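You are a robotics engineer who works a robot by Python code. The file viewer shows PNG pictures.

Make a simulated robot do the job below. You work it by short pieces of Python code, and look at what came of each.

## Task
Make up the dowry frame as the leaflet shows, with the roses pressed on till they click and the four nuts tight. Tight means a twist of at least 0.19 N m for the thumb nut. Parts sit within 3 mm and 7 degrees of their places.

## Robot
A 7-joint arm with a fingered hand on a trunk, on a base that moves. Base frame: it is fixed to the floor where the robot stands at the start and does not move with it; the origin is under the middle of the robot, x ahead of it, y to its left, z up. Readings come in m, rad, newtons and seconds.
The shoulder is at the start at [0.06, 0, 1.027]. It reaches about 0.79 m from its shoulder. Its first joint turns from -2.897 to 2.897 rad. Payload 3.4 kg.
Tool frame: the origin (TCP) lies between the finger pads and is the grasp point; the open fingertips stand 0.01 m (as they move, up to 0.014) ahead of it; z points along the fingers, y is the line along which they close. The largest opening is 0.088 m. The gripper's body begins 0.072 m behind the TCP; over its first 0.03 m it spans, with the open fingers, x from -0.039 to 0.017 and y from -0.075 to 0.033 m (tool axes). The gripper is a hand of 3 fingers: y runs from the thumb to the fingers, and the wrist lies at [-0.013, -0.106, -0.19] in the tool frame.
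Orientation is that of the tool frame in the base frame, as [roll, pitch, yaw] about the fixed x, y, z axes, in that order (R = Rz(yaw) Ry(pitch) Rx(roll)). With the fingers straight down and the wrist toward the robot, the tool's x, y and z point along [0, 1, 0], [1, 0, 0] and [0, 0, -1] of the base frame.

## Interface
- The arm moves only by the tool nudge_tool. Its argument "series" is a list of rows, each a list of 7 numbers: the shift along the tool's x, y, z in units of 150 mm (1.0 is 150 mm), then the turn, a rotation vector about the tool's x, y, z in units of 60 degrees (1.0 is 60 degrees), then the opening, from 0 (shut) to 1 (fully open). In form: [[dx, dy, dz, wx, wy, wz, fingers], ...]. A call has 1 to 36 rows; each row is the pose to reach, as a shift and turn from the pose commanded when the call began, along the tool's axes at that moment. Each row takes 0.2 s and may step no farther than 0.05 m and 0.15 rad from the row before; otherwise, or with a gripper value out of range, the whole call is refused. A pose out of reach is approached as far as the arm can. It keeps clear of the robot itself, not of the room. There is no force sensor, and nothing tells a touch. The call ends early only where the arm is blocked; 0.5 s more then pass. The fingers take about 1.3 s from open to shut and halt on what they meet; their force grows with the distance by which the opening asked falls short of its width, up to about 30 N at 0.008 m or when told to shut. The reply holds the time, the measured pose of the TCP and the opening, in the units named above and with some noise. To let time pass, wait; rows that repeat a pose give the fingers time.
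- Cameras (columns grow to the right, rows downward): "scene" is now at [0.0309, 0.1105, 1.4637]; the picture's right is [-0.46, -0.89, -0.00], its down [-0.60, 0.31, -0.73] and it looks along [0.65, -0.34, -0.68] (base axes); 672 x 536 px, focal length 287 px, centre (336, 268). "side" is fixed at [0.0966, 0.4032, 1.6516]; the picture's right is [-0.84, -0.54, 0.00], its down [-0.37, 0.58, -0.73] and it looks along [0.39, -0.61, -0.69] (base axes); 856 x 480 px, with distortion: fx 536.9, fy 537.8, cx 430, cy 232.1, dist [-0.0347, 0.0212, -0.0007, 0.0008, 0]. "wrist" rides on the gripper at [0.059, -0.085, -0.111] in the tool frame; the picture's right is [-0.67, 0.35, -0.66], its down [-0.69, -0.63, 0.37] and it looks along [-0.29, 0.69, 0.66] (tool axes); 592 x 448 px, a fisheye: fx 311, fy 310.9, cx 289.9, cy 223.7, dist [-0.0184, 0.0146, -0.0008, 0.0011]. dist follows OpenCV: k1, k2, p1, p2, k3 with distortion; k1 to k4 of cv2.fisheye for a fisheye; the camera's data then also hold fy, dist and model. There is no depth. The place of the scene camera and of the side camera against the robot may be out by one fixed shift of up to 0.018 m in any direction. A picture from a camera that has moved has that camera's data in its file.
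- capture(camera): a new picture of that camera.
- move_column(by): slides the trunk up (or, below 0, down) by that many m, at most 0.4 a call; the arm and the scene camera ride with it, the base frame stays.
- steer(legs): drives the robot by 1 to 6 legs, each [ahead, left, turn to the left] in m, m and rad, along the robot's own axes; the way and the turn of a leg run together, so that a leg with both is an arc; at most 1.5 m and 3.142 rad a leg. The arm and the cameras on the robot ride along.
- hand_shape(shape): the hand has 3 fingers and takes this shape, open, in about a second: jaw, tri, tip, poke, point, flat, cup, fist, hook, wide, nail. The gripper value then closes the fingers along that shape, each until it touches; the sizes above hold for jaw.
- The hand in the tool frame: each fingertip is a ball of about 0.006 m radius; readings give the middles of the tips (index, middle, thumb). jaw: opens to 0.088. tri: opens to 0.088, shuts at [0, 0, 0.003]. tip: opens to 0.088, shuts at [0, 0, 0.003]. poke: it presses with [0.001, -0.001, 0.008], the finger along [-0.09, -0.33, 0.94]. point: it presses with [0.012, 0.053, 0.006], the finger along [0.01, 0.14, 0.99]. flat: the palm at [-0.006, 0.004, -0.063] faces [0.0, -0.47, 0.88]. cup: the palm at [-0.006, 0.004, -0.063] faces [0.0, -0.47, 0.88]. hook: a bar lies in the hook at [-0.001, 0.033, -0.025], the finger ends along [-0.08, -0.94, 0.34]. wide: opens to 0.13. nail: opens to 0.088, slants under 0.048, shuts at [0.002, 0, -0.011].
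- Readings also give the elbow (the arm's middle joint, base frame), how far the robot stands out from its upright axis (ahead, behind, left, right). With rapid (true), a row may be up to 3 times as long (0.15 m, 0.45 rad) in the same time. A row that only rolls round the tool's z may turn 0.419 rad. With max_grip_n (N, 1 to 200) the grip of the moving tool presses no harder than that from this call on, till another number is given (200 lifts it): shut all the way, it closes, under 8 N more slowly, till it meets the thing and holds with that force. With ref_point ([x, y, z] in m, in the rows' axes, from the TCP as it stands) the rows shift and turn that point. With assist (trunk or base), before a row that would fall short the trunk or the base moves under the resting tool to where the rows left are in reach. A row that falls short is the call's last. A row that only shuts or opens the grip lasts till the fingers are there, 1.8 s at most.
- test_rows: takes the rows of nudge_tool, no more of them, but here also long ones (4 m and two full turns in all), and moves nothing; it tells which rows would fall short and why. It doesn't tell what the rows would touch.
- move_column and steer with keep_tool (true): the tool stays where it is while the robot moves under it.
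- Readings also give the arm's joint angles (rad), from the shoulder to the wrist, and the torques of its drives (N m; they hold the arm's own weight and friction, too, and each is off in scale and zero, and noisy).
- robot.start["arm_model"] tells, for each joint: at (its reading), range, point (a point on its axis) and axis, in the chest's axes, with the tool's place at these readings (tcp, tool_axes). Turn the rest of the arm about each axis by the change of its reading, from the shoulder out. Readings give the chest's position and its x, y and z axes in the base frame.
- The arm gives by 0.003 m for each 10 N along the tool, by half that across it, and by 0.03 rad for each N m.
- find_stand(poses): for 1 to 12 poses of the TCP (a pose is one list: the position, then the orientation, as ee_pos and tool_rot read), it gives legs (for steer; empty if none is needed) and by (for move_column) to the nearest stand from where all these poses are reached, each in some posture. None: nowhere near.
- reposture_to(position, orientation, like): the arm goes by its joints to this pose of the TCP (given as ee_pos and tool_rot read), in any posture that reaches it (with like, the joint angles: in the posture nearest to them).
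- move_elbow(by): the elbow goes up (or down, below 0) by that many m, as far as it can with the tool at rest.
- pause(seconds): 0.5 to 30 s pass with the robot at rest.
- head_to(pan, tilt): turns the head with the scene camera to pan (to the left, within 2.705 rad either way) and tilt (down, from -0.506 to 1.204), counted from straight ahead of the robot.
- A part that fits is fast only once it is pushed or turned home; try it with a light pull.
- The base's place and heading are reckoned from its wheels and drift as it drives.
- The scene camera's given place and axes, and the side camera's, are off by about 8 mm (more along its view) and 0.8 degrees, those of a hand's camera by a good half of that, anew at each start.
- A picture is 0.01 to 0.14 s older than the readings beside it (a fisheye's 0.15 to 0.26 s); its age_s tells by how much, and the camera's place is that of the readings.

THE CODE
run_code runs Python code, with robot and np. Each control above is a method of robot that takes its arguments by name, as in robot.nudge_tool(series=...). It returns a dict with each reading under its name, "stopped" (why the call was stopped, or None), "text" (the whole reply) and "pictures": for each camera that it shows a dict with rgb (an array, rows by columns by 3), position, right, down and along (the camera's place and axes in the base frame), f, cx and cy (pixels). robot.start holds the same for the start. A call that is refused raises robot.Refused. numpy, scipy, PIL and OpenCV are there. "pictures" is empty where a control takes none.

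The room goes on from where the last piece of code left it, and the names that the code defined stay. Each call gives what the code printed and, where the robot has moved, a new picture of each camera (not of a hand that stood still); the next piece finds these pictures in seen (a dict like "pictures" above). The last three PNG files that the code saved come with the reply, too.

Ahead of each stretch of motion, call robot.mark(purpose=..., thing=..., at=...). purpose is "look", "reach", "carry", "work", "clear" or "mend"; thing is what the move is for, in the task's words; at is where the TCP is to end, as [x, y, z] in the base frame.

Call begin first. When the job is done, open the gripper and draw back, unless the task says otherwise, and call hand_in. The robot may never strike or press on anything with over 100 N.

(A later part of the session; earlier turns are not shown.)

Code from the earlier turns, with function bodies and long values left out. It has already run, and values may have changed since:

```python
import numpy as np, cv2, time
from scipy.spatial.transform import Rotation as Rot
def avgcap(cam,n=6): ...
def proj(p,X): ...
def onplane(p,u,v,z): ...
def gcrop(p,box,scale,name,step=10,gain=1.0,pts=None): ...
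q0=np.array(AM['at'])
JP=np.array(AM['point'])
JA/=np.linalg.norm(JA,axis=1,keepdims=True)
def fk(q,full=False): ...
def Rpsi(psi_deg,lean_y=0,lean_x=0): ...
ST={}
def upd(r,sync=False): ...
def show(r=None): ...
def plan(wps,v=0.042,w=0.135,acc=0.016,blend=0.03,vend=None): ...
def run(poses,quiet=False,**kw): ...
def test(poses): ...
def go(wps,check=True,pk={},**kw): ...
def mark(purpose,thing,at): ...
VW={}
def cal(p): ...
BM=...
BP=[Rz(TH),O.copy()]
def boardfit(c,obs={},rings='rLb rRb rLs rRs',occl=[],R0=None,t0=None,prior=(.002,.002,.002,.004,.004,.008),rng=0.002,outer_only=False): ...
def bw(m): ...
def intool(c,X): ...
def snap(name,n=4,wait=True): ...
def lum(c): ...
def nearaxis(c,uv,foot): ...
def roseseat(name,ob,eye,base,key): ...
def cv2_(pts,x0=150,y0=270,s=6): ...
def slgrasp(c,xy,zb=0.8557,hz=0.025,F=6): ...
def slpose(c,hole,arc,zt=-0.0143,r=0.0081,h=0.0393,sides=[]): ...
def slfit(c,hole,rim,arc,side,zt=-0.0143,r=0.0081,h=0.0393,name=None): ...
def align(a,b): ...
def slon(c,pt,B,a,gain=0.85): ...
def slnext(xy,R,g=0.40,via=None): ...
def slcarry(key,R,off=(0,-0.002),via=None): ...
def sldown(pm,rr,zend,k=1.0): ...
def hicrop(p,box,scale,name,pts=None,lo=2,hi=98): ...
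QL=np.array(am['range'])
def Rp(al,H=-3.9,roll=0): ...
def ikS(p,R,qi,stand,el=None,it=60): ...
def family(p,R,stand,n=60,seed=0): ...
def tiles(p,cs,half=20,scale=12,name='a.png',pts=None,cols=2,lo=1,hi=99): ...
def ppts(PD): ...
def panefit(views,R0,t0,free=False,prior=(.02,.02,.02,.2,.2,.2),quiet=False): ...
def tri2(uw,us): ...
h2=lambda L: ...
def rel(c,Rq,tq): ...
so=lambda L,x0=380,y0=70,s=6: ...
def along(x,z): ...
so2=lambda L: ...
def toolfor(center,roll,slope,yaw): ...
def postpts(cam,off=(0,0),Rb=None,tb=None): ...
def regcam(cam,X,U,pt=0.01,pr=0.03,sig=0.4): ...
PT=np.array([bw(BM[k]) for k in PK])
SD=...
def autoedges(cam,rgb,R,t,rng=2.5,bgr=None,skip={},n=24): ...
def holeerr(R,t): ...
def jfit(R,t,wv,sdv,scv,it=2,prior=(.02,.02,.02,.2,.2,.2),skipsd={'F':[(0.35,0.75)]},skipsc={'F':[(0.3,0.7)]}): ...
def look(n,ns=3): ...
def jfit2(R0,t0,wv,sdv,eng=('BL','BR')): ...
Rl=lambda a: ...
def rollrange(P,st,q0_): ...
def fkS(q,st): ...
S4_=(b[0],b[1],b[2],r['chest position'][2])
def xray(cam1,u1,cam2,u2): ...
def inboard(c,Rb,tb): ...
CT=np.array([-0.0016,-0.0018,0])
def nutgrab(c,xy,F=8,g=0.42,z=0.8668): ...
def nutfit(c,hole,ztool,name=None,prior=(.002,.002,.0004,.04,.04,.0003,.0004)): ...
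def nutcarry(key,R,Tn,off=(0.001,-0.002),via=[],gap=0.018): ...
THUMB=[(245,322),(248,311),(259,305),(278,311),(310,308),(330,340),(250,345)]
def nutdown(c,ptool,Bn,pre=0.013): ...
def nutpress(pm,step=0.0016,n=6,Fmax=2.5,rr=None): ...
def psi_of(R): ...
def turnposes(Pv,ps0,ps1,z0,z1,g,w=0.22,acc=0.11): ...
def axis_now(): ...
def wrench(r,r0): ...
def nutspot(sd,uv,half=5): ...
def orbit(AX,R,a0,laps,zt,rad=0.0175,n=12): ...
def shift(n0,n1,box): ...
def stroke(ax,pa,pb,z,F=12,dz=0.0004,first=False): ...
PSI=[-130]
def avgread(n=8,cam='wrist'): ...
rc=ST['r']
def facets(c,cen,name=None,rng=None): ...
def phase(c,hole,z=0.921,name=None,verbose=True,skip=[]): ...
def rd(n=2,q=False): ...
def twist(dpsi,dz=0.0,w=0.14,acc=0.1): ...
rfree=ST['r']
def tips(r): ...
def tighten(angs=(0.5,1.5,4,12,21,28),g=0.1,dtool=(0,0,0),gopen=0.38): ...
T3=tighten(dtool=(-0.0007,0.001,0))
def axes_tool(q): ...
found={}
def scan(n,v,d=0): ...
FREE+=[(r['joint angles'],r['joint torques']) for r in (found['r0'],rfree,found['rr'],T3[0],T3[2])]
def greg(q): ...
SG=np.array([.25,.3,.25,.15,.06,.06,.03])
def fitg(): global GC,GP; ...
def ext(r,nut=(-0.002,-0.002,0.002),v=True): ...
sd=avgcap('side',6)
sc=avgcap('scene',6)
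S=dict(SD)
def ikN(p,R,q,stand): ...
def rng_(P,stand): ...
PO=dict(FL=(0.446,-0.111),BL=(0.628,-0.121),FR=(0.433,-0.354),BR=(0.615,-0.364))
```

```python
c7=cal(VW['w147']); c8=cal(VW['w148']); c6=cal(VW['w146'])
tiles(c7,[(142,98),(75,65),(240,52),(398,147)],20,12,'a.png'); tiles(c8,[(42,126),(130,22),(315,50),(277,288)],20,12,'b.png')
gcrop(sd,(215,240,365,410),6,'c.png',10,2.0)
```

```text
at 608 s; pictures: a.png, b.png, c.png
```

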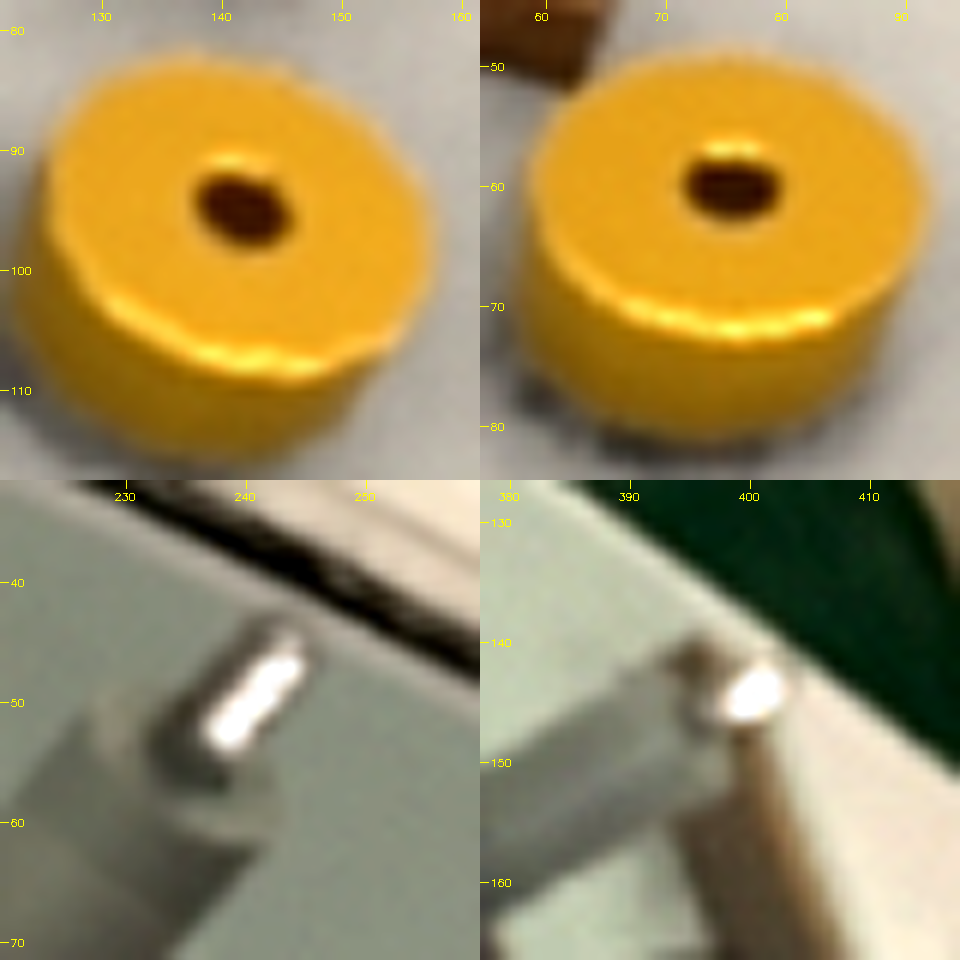

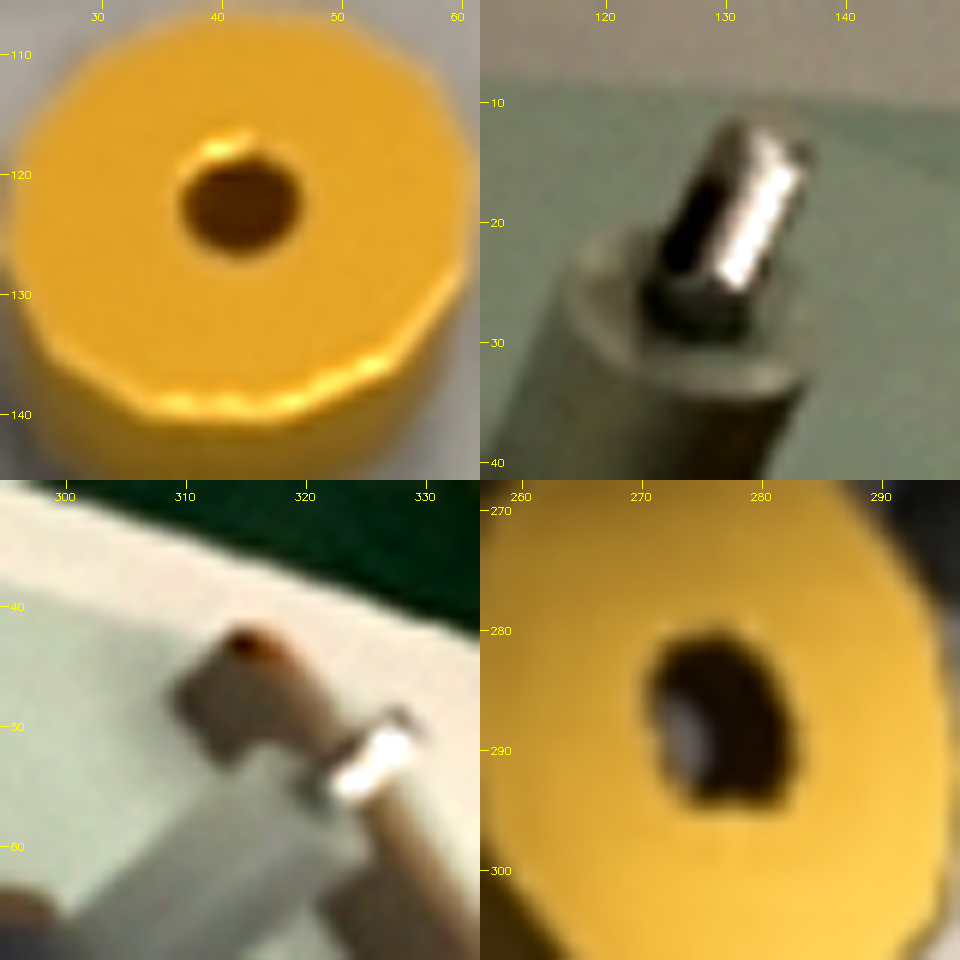

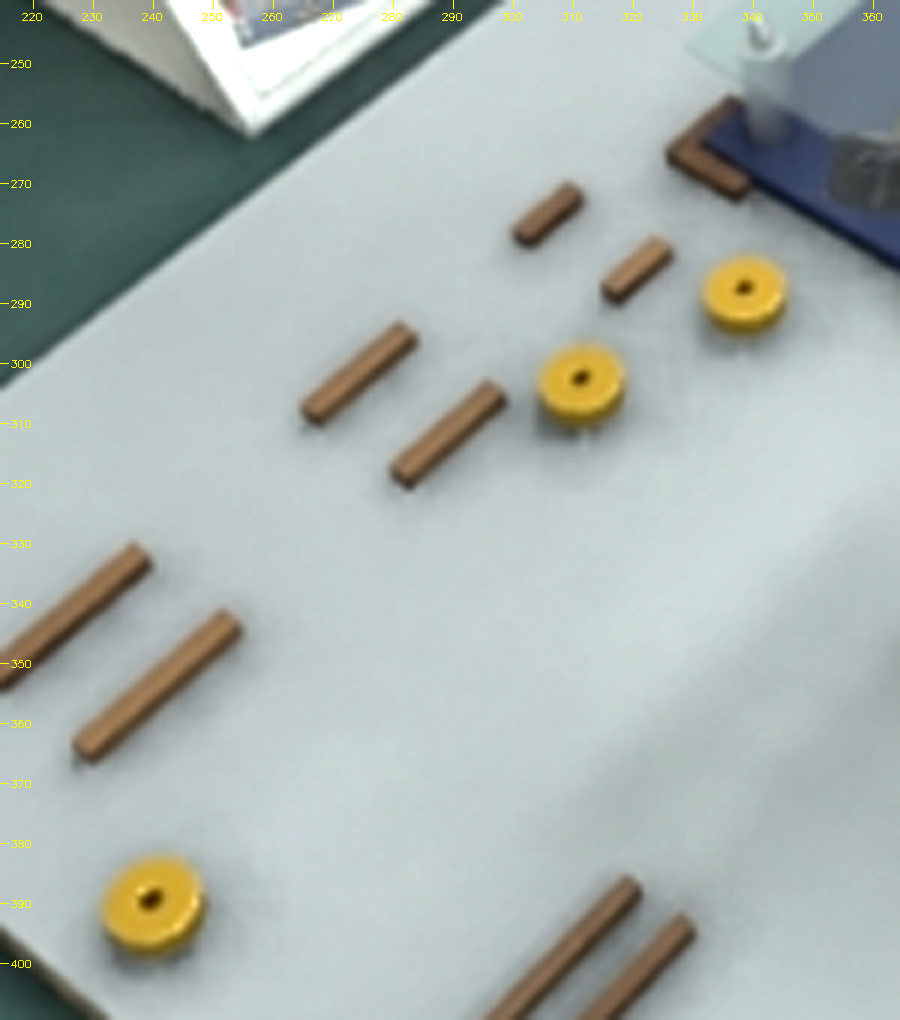

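```python
print('N3',np.round(onplane(c7,141.7,95,0.868),4),np.round(onplane(c8,41.6,122.7,0.868),4),np.round(onplane(S,338.6,287.4,0.868),4))
print('N2',np.round(onplane(c7,75.5,60.2,0.868),4),np.round(onplane(S,311.4,302.4,0.868),4),'N1',np.round(onplane(S,239.7,389.3,0.868),4))
print('BL',np.round(onplane(c7,243.5,45.5,0.9168),4),np.round(onplane(c8,133.5,13.5,0.9168),4),'BR',np.round(onplane(c7,402,143,0.9168),4),np.round(onplane(c8,327.5,50.5,0.9168),4))
BM['FLn']=BM['FLt']+[0,0,0.0042]
R0=Rot.from_rotvec([0,0,0.013]).as_matrix()@BP[0]; t0=np.array([0.4462,-0.1105,0.921])-R0@BM['FLn']
print(t0)
f7=boardfit(c7,{'BLt':(243.5,45.5),'BRt':(402,143),'FLn':(279.7,289)},'rLb rLs',R0=R0,t0=t0,outer_only=True,prior=(.003,.003,.001,.004,.004,.01))
f8=boardfit(c8,{'BLt':(133.5,13.5),'BRt':(327.5,50.5),'FLn':(276.6,287.7)},'rLb rLs rRb',R0=R0,t0=t0,outer_only=True,prior=(.003,.003,.001,.004,.004,.01))
for f in (f7,f8): print(np.degrees(Rot.from_matrix(f[0]).as_rotvec()),{k:np.round(f[0]@BM[k]+f[1],4) for k in ('FLt','BLt','FRt','BRt')})
print([np.round(onplane(S,u,v,0.862),3) for u,v in ((317,288),(325,281),(282,319),(297,305))], np.round(onplane(S,329,247,0.909),3))
```

```text
N3 [ 0.5937 -0.0604  0.868 ] [ 0.5936 -0.0599  0.868 ] [ 0.5913 -0.059   0.868 ]
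N2 [ 0.6131 -0.005   0.868 ] [ 0.6102 -0.0037  0.868 ] N1 [0.5876 0.1941 0.868 ]
BL [ 0.6298 -0.1213  0.9168] [ 0.6316 -0.1215  0.9168] BR [ 0.6139 -0.3629  0.9168] [ 0.6157 -0.3657  0.9168]
[ 0.5304531  -0.23706087  0.866     ]
board shift [-0.5  0.4  0.2  3.4 -1.  -0.8] edge pts 96 med px 0.21 {'BLt': [-0.4, 0.5], 'BRt': [0.0, 0.1], 'FLn': [-0.1, 0.2]}
board shift [ 0.2  0.7  0.5  0.5 -0.5 -4.7] edge pts 130 med px 0.28 {'BLt': [-0.1, 1.8], 'BRt': [0.1, 0.4], 'FLn': [-0.4, -0.2]}
[ 0.19449606 -0.0503861  -3.15965144] {'FLt': array([ 0.4458, -0.1102,  0.9173]), 'BLt': array([ 0.6275, -0.1202,  0.9175]), 'FRt': array([ 0.4323, -0.3534,  0.9165]), 'BRt': array([ 0.6141, -0.3634,  0.9166])}
[ 0.02696582 -0.02749422 -3.38263451] {'FLt': array([ 0.447 , -0.1094,  0.9173]), 'BLt': array([ 0.6286, -0.1202,  0.9174]), 'FRt': array([ 0.4326, -0.3526,  0.9172]), 'BRt': array([ 0.6143, -0.3633,  0.9173])}
[array([ 0.629, -0.039,  0.862]), array([ 0.627, -0.061,  0.862]), array([0.633, 0.051, 0.862]), array([0.632, 0.012, 0.862])] [ 0.646 -0.103  0.909]
at 608 s; pictures: none, as the robot has not moved
```

```python
BP[0]=Rot.from_rotvec([0,0,np.radians(-3.27)]).as_matrix(); BP[1]=np.array([0.4464,-0.1098,0.9168])-BP[0]@BM['FLt']
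print(CT,THUMB)
N3=np.array([0.5935,-0.0601]); R=Rpsi(12); h=np.r_[N3-[0.0015,0],0.925]-R@np.r_[CT[:2],0]; p0=ST['pc'].copy()
mark('reach','thumb nut',[h[0],h[1],0.8668])
go([(p0+[0,0,0.028],ST['Rc'],0.38),([h[0]-0.03,h[1],0.947],R,0.38),(h,R,0.38)],pk=dict(blend=0.02))
c=cal(snap('w149')); hicrop(c,(150,240,310,380),6,'a.png')
```

```text
[-0.0016 -0.0018  0.    ] [(245, 322), (248, 311), (259, 305), (278, 311), (310, 308), (330, 340), (250, 345)]
t 612.3 stop None p [0.5933, -0.058, 0.9244] err mm [-0.1  0.2 -0.6] deg [0.11 0.29 0.04] gap 0.0343 tips [[0.0051, 0.0228, 0.0032], [-0.0088, 0.0232, 0.0028], [0.0002, -0.0237, 0.0011]]
   q [2.433, -0.384, 2.538, 1.824, 0.689, 0.424, -0.632] tau [0.26, 8.01, -1.05, -4.29, 0.19, -0.44, 0.01] base [0.0448, -0.1353, -0.08] chest z 1.0209
at 613 s; pictures: scene, wrist, side, a.png
```

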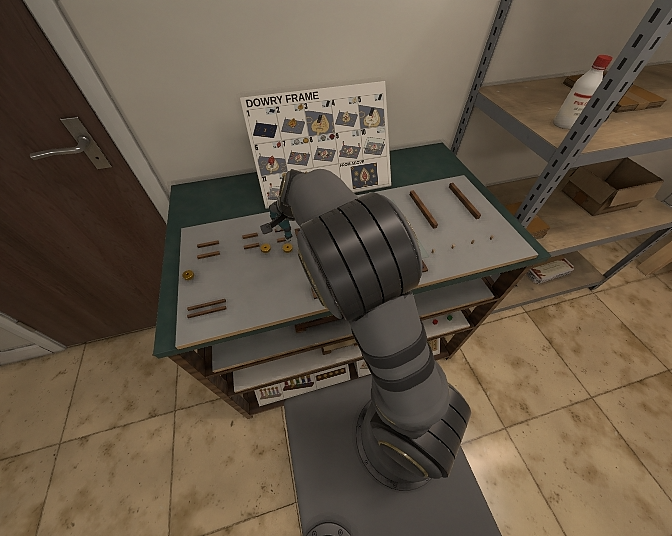

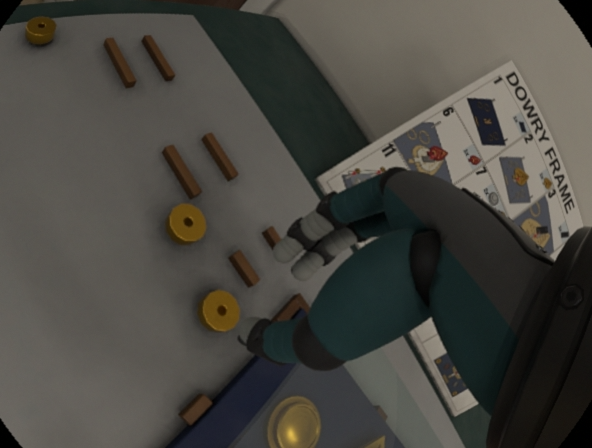

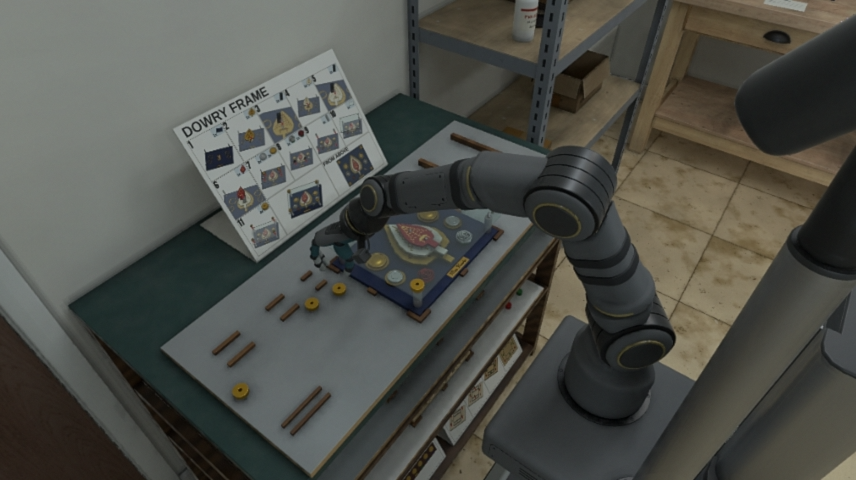

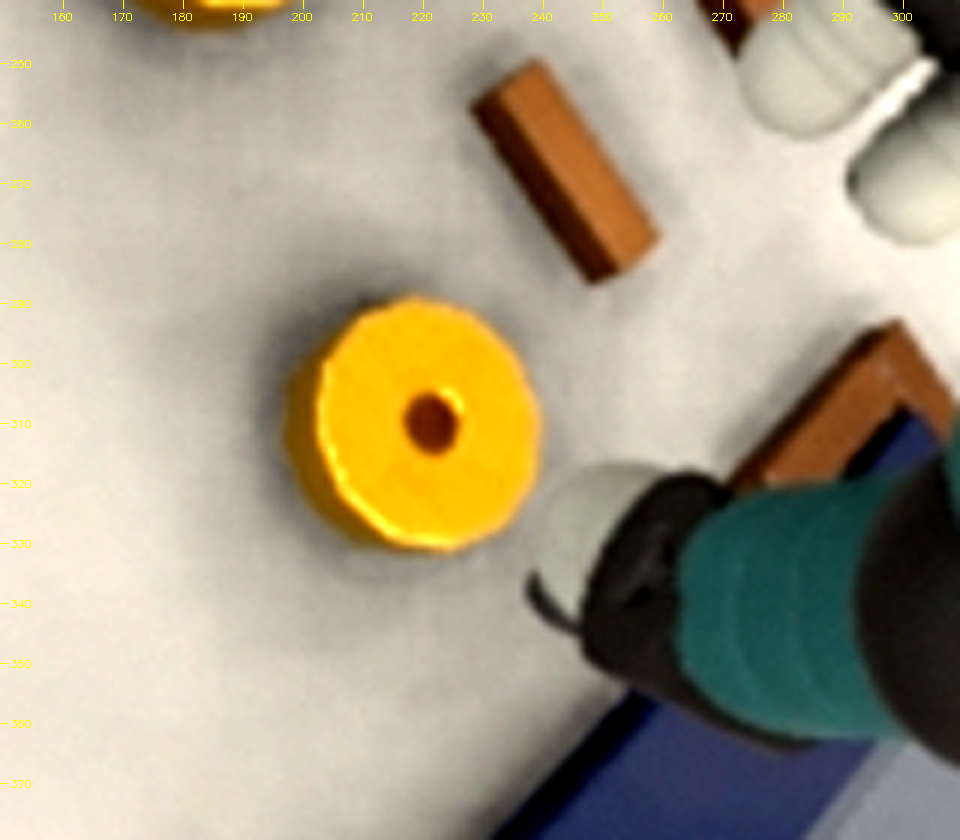

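```python
P=onplane(c,221.3,310,0.868); print('N3',np.round(P,4),'rest',np.round(onplane(c,232,256,0.862),4),np.round(onplane(c,252,283,0.862),4),'N2',np.round(onplane(c,188,220.5,0.868),4),'N1',np.round(onplane(c,41.5,26,0.868),4))
FREE.append((ST['r']['joint angles'],ST['r']['joint torques']))
assert np.linalg.norm(P[:2]-N3)<0.004
nutgrab(c,P[:2]-c['tR'][:2,1]*0.0012,F=8,g=0.38)
c=cal(snap('w150')); show(); hicrop(c,(215,235,335,345),8,'a.png')
```

```text
N3 [ 0.5928 -0.0596  0.868 ] rest [ 0.6286 -0.0398  0.862 ] [ 0.6282 -0.063   0.862 ] N2 [ 0.6128 -0.0037  0.868 ] N1 [0.59   0.1929 0.868 ]
miss [-1.3  0.3 -2.7]
miss [ 0.9 -0.4 -1.6] [ 1.8  0.2 -1.1]
t 616.2 stop None p [0.5918, -0.0578, 0.8683] err mm [-0.2  0.3  0.3] deg [0.14 0.18 0.04] gap 0.0217 tips [[0.0054, 0.0148, 0.0022], [-0.0095, 0.0149, 0.0033], [-0.0009, -0.0181, 0.0018]]
   q [2.372, -0.532, 2.459, 1.878, 1.162, 0.37, -1.035] tau [-0.17, 9.05, -2.08, -4.18, 0.13, -0.2, 0.07] base [0.0448, -0.1353, -0.08] chest z 1.0208
t 616.7 stop None p [0.5918, -0.0577, 0.8683] err mm [-0.2  0.4  0.3] deg [0.14 0.18 0.04] gap 0.0207 tips [[0.0062, 0.0143, 0.003], [-0.0103, 0.015, 0.003], [0.0009, -0.0176, 0.0023]]
   q [2.372, -0.532, 2.459, 1.878, 1.162, 0.37, -1.035] tau [0.07, 8.6, -1.92, -4.31, 0.24, -0.26, 0.0] base [0.0448, -0.1353, -0.08] chest z 1.0208
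at 617 s; pictures: scene, wrist, side, a.png
```

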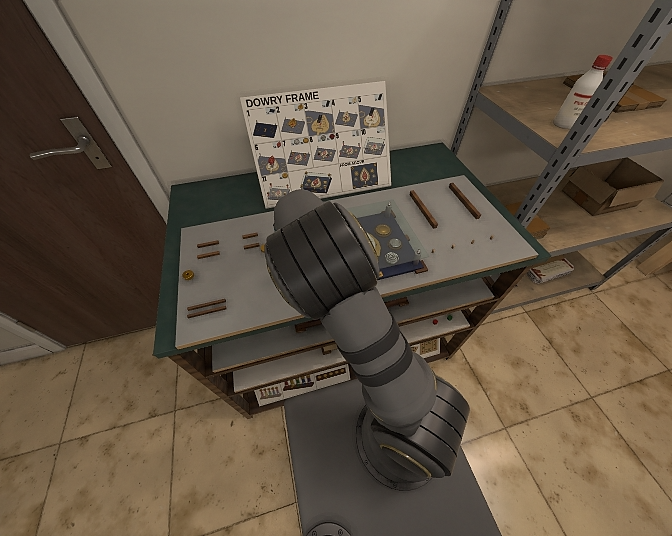

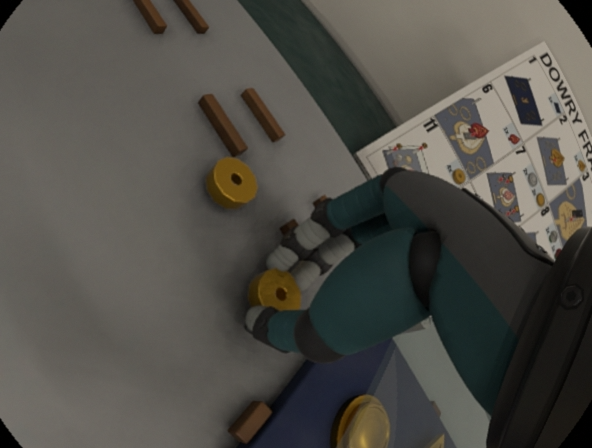

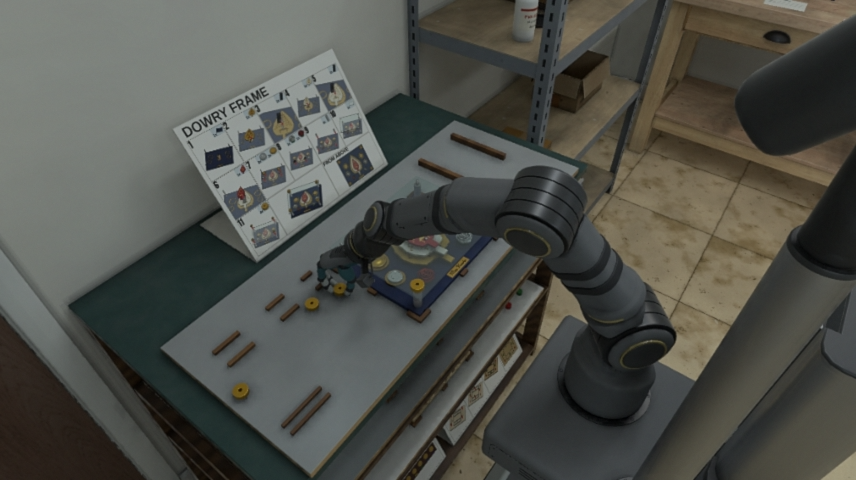

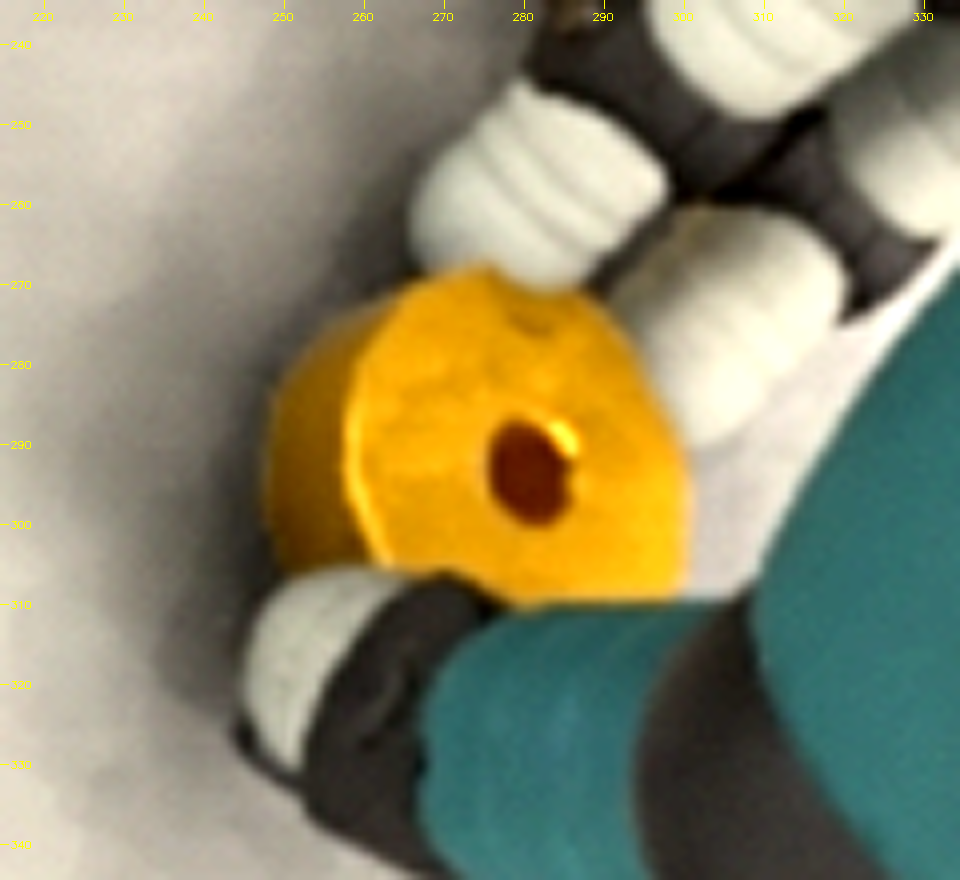

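```python
Tn,a=nutfit(c,(280.8,293.5),0.0003,'a.png')
DB=np.array([0.040,-0.065,0])
for pa,pb in ((128,-120),(122,-114),(116,-110)):
    R=Rpsi(pa); h=bw(BM['BLt'])-DB+[0,0,0.022]-R@(Tn+[0,0,0.012]); p0=ST['pc'].copy()
    ps=plan([(p0+[0,0,0.015],ST['Rc'],0.0,0.015),([p0[0],p0[1],h[2]],ST['Rc'],0.0),(h,R,0.0)],blend=0.03)
    ps2=turnposes(bw(BM['BLt'])-DB,pa,pb,0.921,0.921,0.0,w=0.33,acc=0.13); print(pa,pb,len(ps),np.round(h,4)); test(ps+ps2)
```

```text
cyl [ 0.5918 -0.0614  0.868 ] tilt [2.3 1. ] r,h [12.4  9.4] n 59 med px 0.16
hole in tool [-2.8 -1.2  0.3] fit top [-2.8 -1.   0.3] tilt [-1.  -2.3]
128 -120 20 [ 0.5853 -0.0561  0.9511]
36 rows: every row is in reach
fingertips at the last pose, as now bent (base frame): [[0.585, -0.072, 0.918], [0.57, -0.065, 0.918], [0.595, -0.041, 0.919]]
122 -114 19 [ 0.5852 -0.0558  0.9511]
34 rows: every row is in reach
fingertips at the last pose, as now bent (base frame): [[0.586, -0.072, 0.918], [0.571, -0.066, 0.918], [0.594, -0.04, 0.919]]
116 -110 18 [ 0.5851 -0.0555  0.9511]
32 rows: every row is in reach
fingertips at the last pose, as now bent (base frame): [[0.588, -0.072, 0.918], [0.572, -0.067, 0.918], [0.593, -0.04, 0.919]]
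at 617 s; pictures: scene, wrist, side, a.png
```

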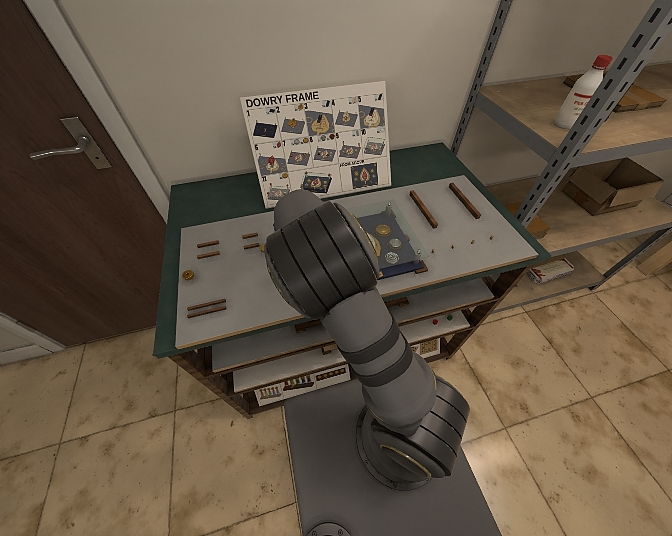

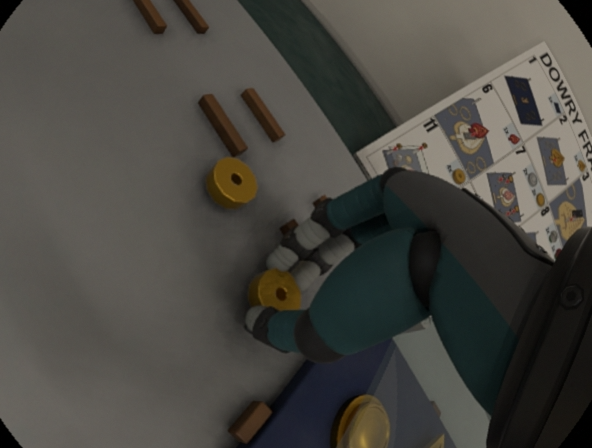

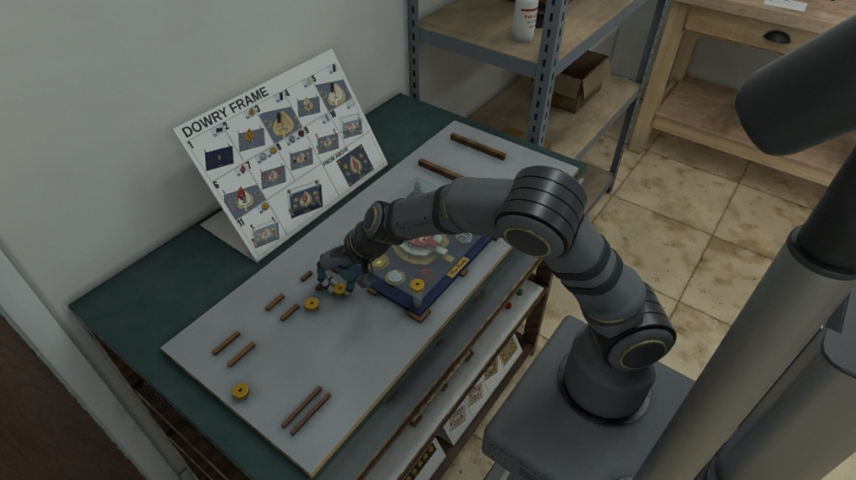

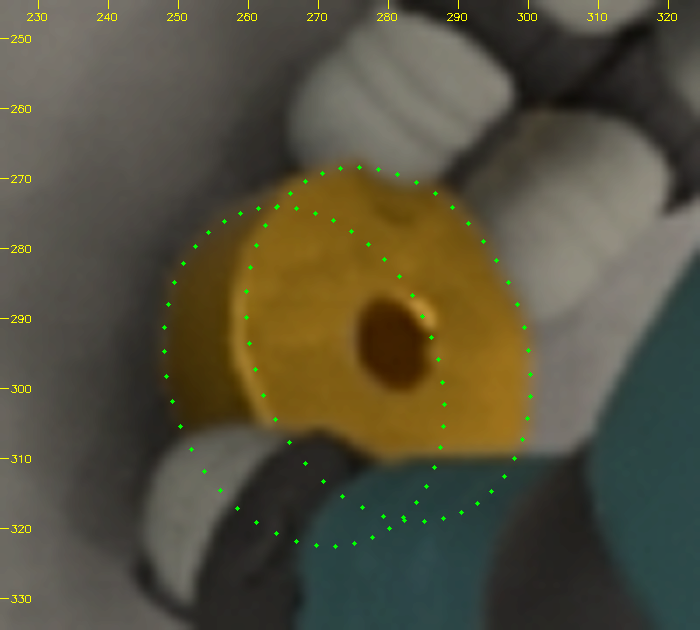

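```python
R=Rpsi(124); h=bw(BM['BLt'])-DB+[0,0,0.021]-R@(Tn+[0,0,0.012]); p0=ST['pc'].copy()
mark('carry','thumb nut',h+DB-[0,0,0.021])
go([(p0+[0,0,0.015],ST['Rc'],0.0,0.015),([p0[0]-0.003,p0[1],0.932],ST['Rc'],0.0),(h,R,0.0)],pk=dict(blend=0.03))
hd=ST['r']['robot x, y, heading'][2]; A=Rot.from_rotvec([0,0,hd]).as_matrix(); l=A.T@DB
e0=ST['pc']-ST['p']; eR=ST['Rc']@ST['R'].T
r=robot.steer(legs=[[float(l[0]),float(l[1]),0.0]]); upd(r); ST['pc']=ST['p']+e0; ST['Rc']=eR@ST['R']; show(); print(psi_of(ST['Rc']))
c=cal(snap('w151')); hicrop(c,(195,235,315,345),8,'a.png')
```

```text
t 621.2 stop None p [0.5861, -0.0564, 0.9499] err mm [ 0.9 -0.5 -0.2] deg [-0.12 -0.08 -0.28] gap 0.0169 tips [[0.0056, 0.0137, 0.0036], [-0.0096, 0.0142, 0.0039], [0.0013, -0.0163, 0.0029]]
   q [2.808, -1.14, 2.269, 0.595, 1.265, 2.023, -2.231] tau [0.01, 14.05, -2.02, -2.92, 0.3, 0.41, 0.01] base [0.0448, -0.1353, -0.08] chest z 1.0206
t 622.4 stop None p [0.6255, -0.1217, 0.9498] err mm [ 0.9 -0.5 -0.2] deg [-0.12 -0.08 -0.28] gap 0.0169 tips [[0.0056, 0.0137, 0.0036], [-0.0096, 0.0142, 0.0039], [0.0013, -0.0163, 0.0029]]
   q [2.808, -1.14, 2.269, 0.595, 1.265, 2.023, -2.231] tau [-0.12, 13.8, -2.17, -2.8, 0.24, 0.27, 0.0] base [0.0844, -0.1996, -0.077] chest z 1.0206
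124.0
at 623 s; pictures: scene, wrist, side, a.png
```

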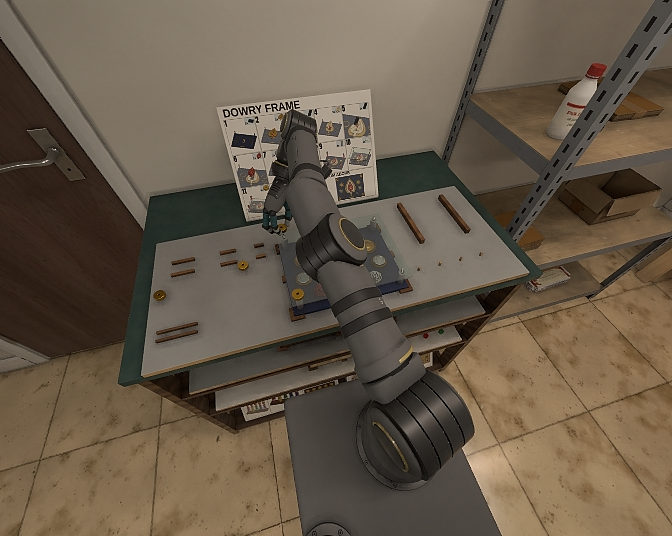

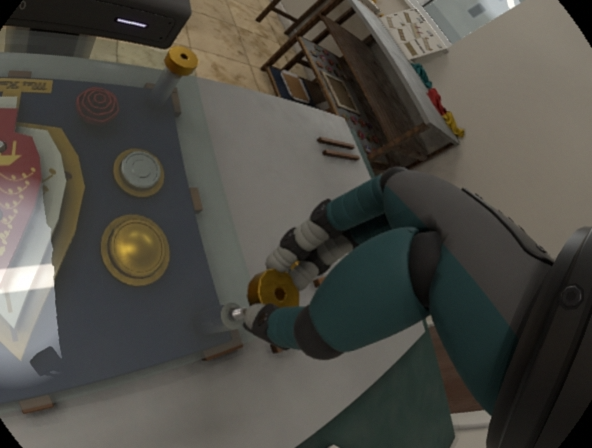

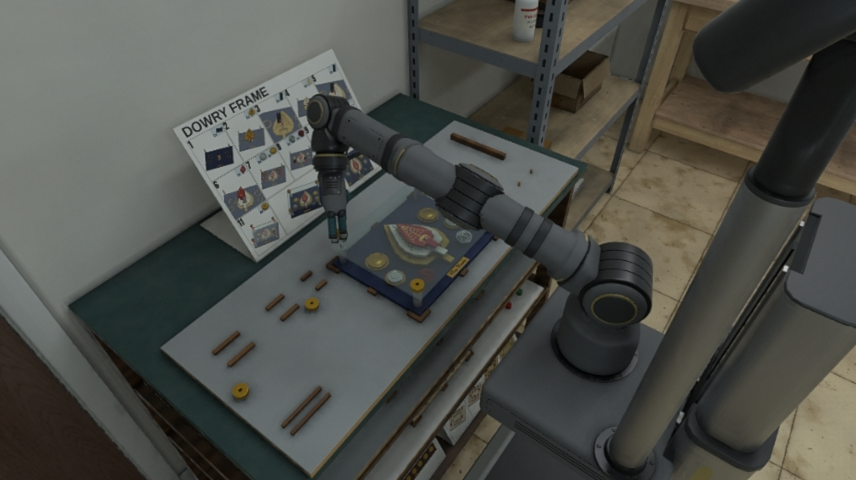

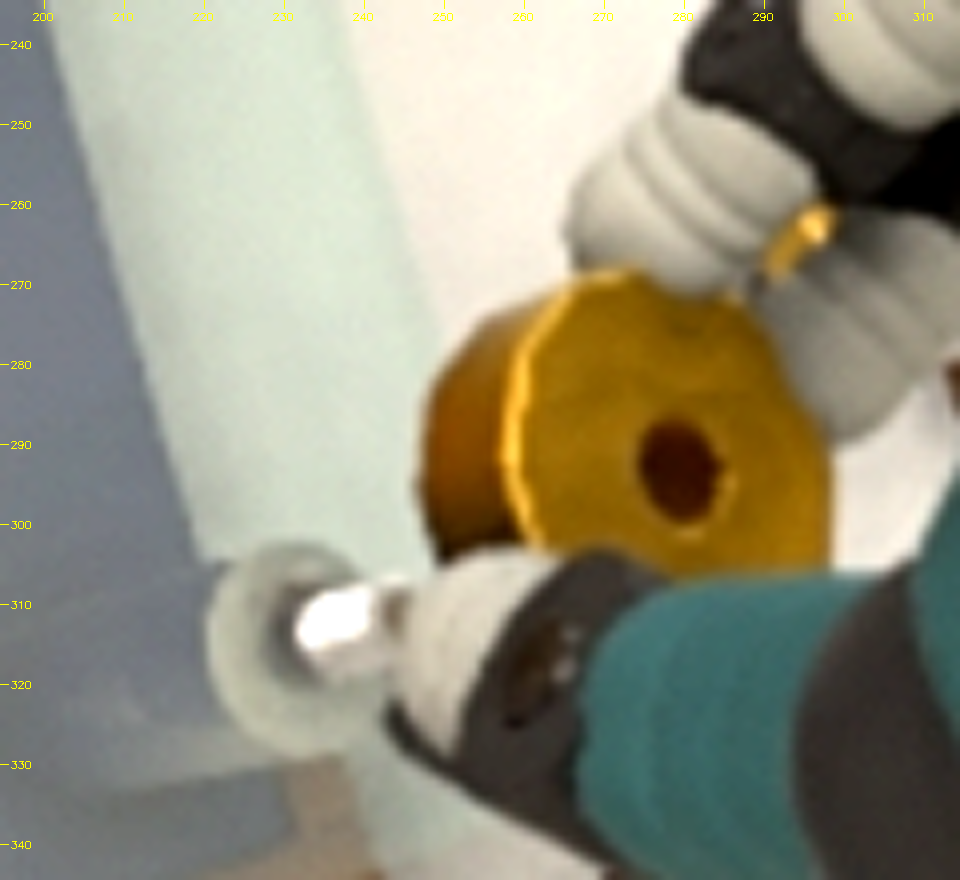

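```python
FREE.append((ST['r']['joint angles'],ST['r']['joint torques']))
tiles(c,[(181,60),(235,314)],20,14,'b.png')
Tn,a=nutfit(c,(279.3,293.2),0.0012,'a.png')
print([k for k in BM], PT if 'PT' in globals() else None)
```

```text
cyl [ 0.6279 -0.1212  0.9489] tilt [1.7 3.2] r,h [12.3  7.6] n 58 med px 0.15
hole in tool [-2.5 -1.   1.2] fit top [-2.  -1.1  1.2] tilt [-3.2 -1.7]
['FLt', 'BLt', 'FRt', 'BRt', 'FLb', 'BLb', 'FRb', 'BRb', 'stL', 'stR', 'rLb', 'rRb', 'rLs', 'rRs', 'pBt', 'pFt', 'np1', 'np2', 'np3', 'np4', 'pd1', 'pd2', 'pd3', 'pd4', 'FLn'] [[ 0.45382935 -0.10785827  0.9168    ]
 [ 0.43744306 -0.35090651  0.9168    ]
 [ 0.63541712 -0.1201009   0.9168    ]
 [ 0.61903083 -0.36314914  0.9168    ]]
at 623 s; pictures: b.png, a.png
```

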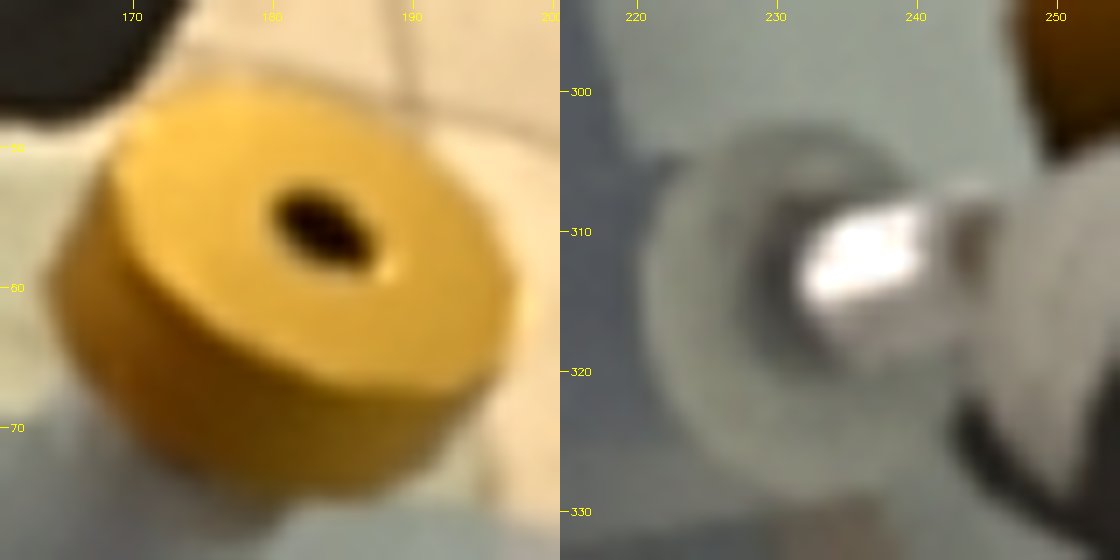

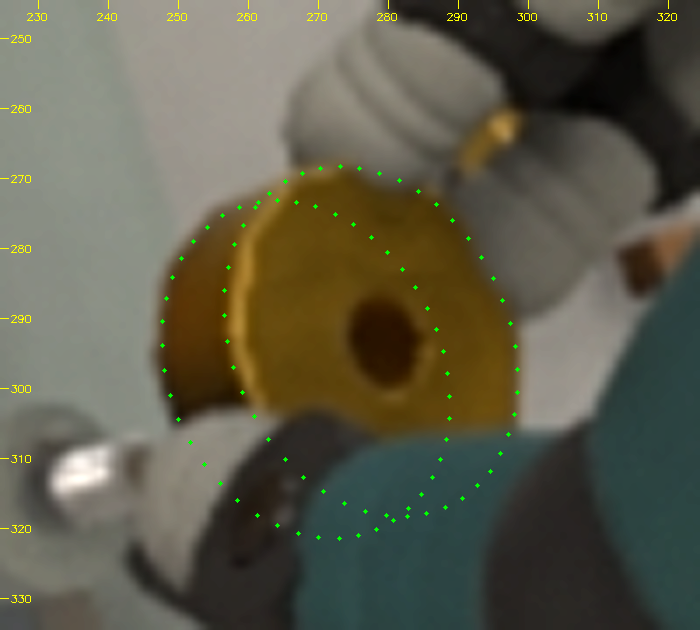

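```python
Tn=np.array([-0.0025,-0.0010,0.0012])
BM['BLs']=BM['BLt']-[0,0,0.0118]
f=boardfit(c,{'FLn':(183.5,55.7),'BLs':(231.5,315.5)},'rLb rLs',outer_only=True,prior=(.004,.004,.001,.003,.003,.01),rng=0.003)
tip=f[0]@BM['BLt']+f[1]; print(np.round(tip,4),np.round(proj(c,tip),1),np.round(intool(c,tip)*1e3,1))
print(np.round(intool(c,onplane(c,243.5,311.5,0.9168))*1e3,1),np.round(intool(c,onplane(c,231.5,315.5,0.905))*1e3,1))
a=np.linspace(0,2*np.pi,24,endpoint=False); N=np.c_[np.cos(a),np.sin(a),0*a]
pts=np.r_[proj(c,tip+N*0.003),proj(c,tip-[0,0,0.0118]+N*0.0075),proj(c,tip-[0,0,0.0078]+N*0.003)]
hicrop(c,(210,290,260,340),16,'a.png',pts)
```

```text
board shift [ 1.3 -0.5 -0.3 -0.4  1.8 -4. ] edge pts 96 med px 0.14 {'FLn': [-1.0, 1.3], 'BLs': [0.1, -4.5]}
[ 0.6299 -0.1211  0.9163] [242.5 308. ] [-3.8 -2.2 33.9]
[-5.1 -3.7 33.4] [-4.9 -4.7 45.2]
at 623 s; pictures: a.png
```

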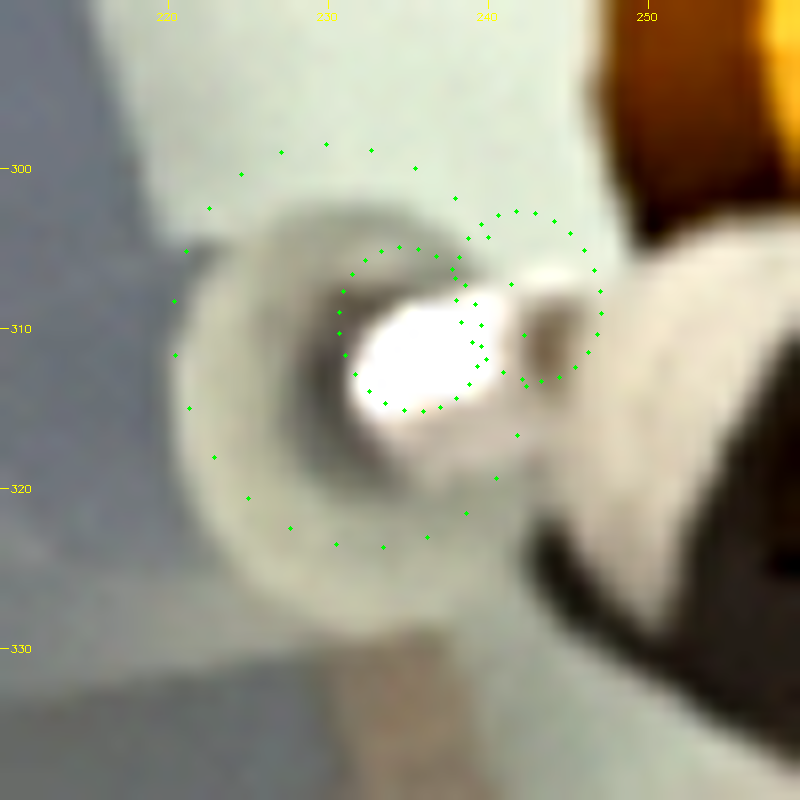

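```python
pm=nutdown(c,np.array([-0.0050,-0.0040,0.0335]),Tn,pre=0.015)
rr=nutpress(pm)
c=cal(snap('w152',wait=False)); hicrop(c,(215,235,335,345),8,'a.png'); show(); ext(ST['r'])
```

```text
d [  3.8  -1.1 -18.5]
miss [-0.1  1.5 -2.1] [-0.  -0.2  1.1]
cmd z -0.5 pos [ 0.2  0.  -0.3] F [ 0.  -0.1 -0.2]
cmd z -2.1 pos [ 0.1 -0.7 -2.7] F [-0.3 -0.1 -0.1]
cmd z -3.7 pos [-0.7  0.1 -5.3] F [-1.6 -0.9 -2.1]
cmd z -5.3 pos [-0.7  0.1 -5.4] F [-1.5 -1.9 -0.7]
cmd z -6.9 pos [ 0.1  0.9 -4.5] F [-3.5 -1.8  1.4]
cmd z -8.5 pos [ 0.3  2.  -5.2] F [-3.4 -1.9  6.1]
t 627.3 stop None p [0.6292, -0.1212, 0.9262] err mm [0.4 0.7 3.3] deg [ 0.04 -0.11 -0.28] gap 0.0165 tips [[0.006, 0.0134, 0.0043], [-0.01, 0.014, 0.0035], [0.0004, -0.0171, 0.0021]]
   q [2.808, -1.182, 2.269, 0.604, 1.272, 1.988, -2.258] tau [-1.26, 10.73, -1.54, -2.44, 0.34, -0.89, -0.16] base [0.0844, -0.1996, -0.077] chest z 1.0213
t 627.3 F [ 4.  -0.3 -7.7] twist -0.017 +- 0.046 res [-0.14  0.33  0.05  0.05 -0.02 -0.   -0.  ]
at 627 s; pictures: scene, wrist, side, a.png
```

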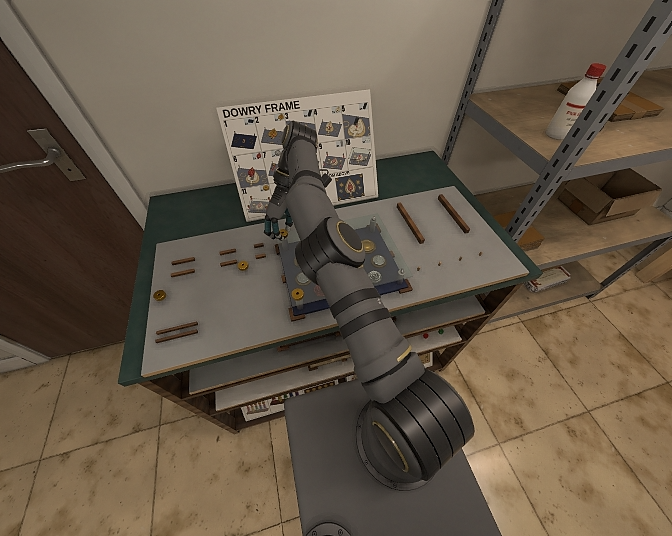

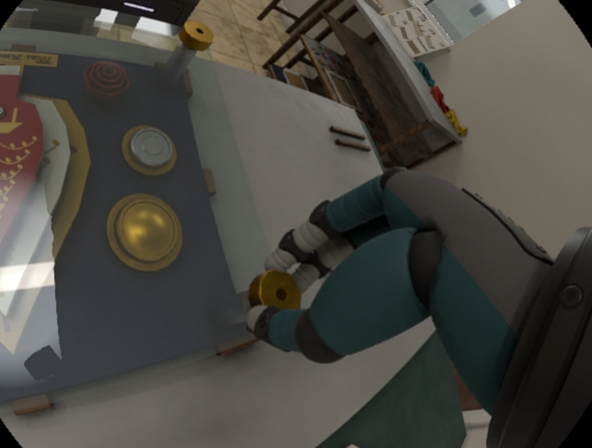

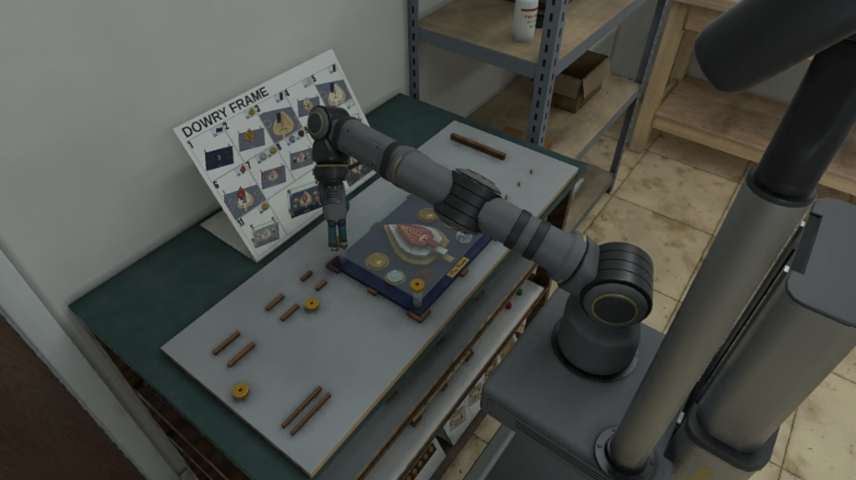

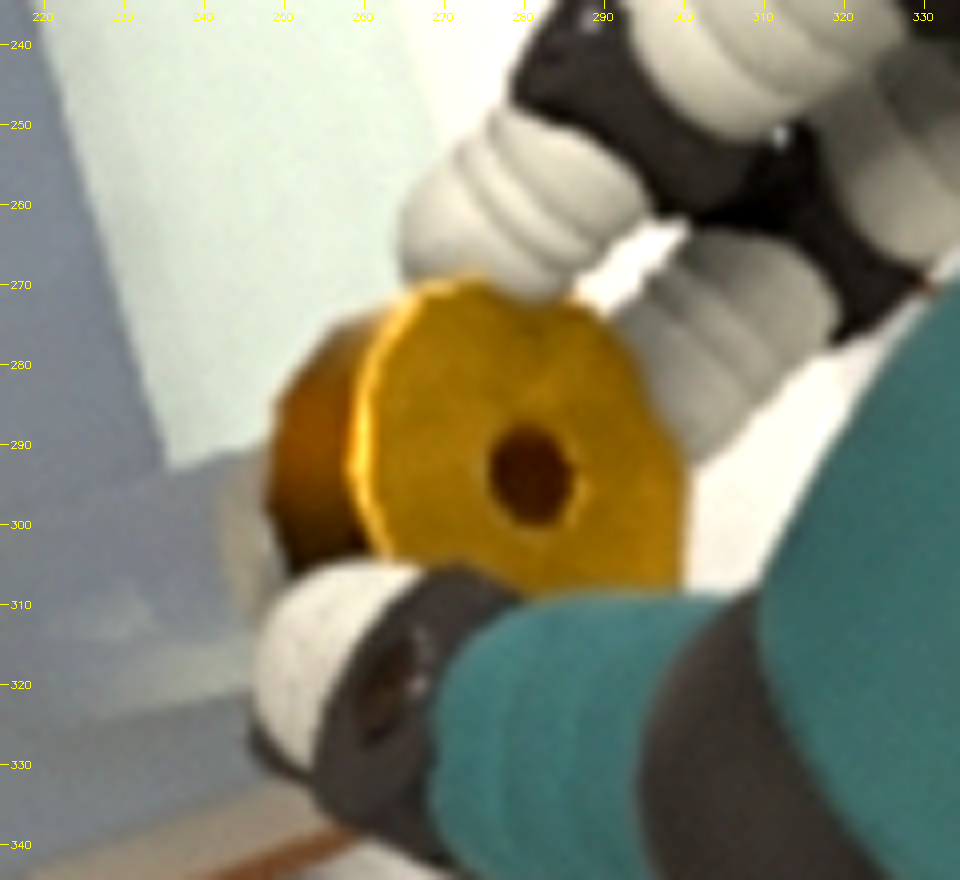

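```python
BN=np.array([-0.0028,-0.0012,0]); AX=axis_now()[:2]; print(AX, ST['pc'], ST['pc']+ST['Rc']@BN)
VW['sd152']=avgcap('side',6)
ps=turnposes(AX,124,-118,0.9238,0.9230,0.0,w=0.26,acc=0.11); mark('work','thumb nut',ps[-1][0])
assert test(ps); run(ps,max_grip_n=12); PSI[0]=-118; ext(ST['r']); print(axis_now())
c=cal(snap('w153',wait=False)); hicrop(c,(215,235,335,345),8,'a.png'); VW['sd153']=avgcap('side',6); hicrop(VW['sd153'],(310,215,380,280),12,'b.png')
```

```text
[ 0.63219505 -0.12064354] [ 0.62881951 -0.12189796  0.92286065] [ 0.63181185 -0.12132706  0.92286065]
19 rows: every row is in reach
fingertips at the last pose, as now bent (base frame): [[0.634, -0.138, 0.919], [0.62, -0.131, 0.92], [0.643, -0.108, 0.921]]
t 631.5 stop None p [0.6355, -0.1248, 0.9245] err mm [ 1.4 -1.8  1.5] deg [-0.24 -0.13  0.1 ] gap 0.0172 tips [[0.0055, 0.011, 0.0027], [-0.0089, 0.0151, 0.0033], [0.0017, -0.0155, 0.0025]]
   q [2.463, -1.299, 1.915, 0.529, 0.564, 1.967, 2.023] tau [-1.19, 11.51, -1.37, -1.7, 0.43, 0.83, -0.06] base [0.0844, -0.1996, -0.075] chest z 1.0198
t 631.5 F [ 4.2  0.5 -3.9] twist 0.095 +- 0.047 res [ 0.32 -0.25  0.59 -0.19 -0.    0.01  0.  ]
[ 0.63358713 -0.1224292   0.92448569]
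at 631 s; pictures: scene, wrist, side, a.png, b.png
```

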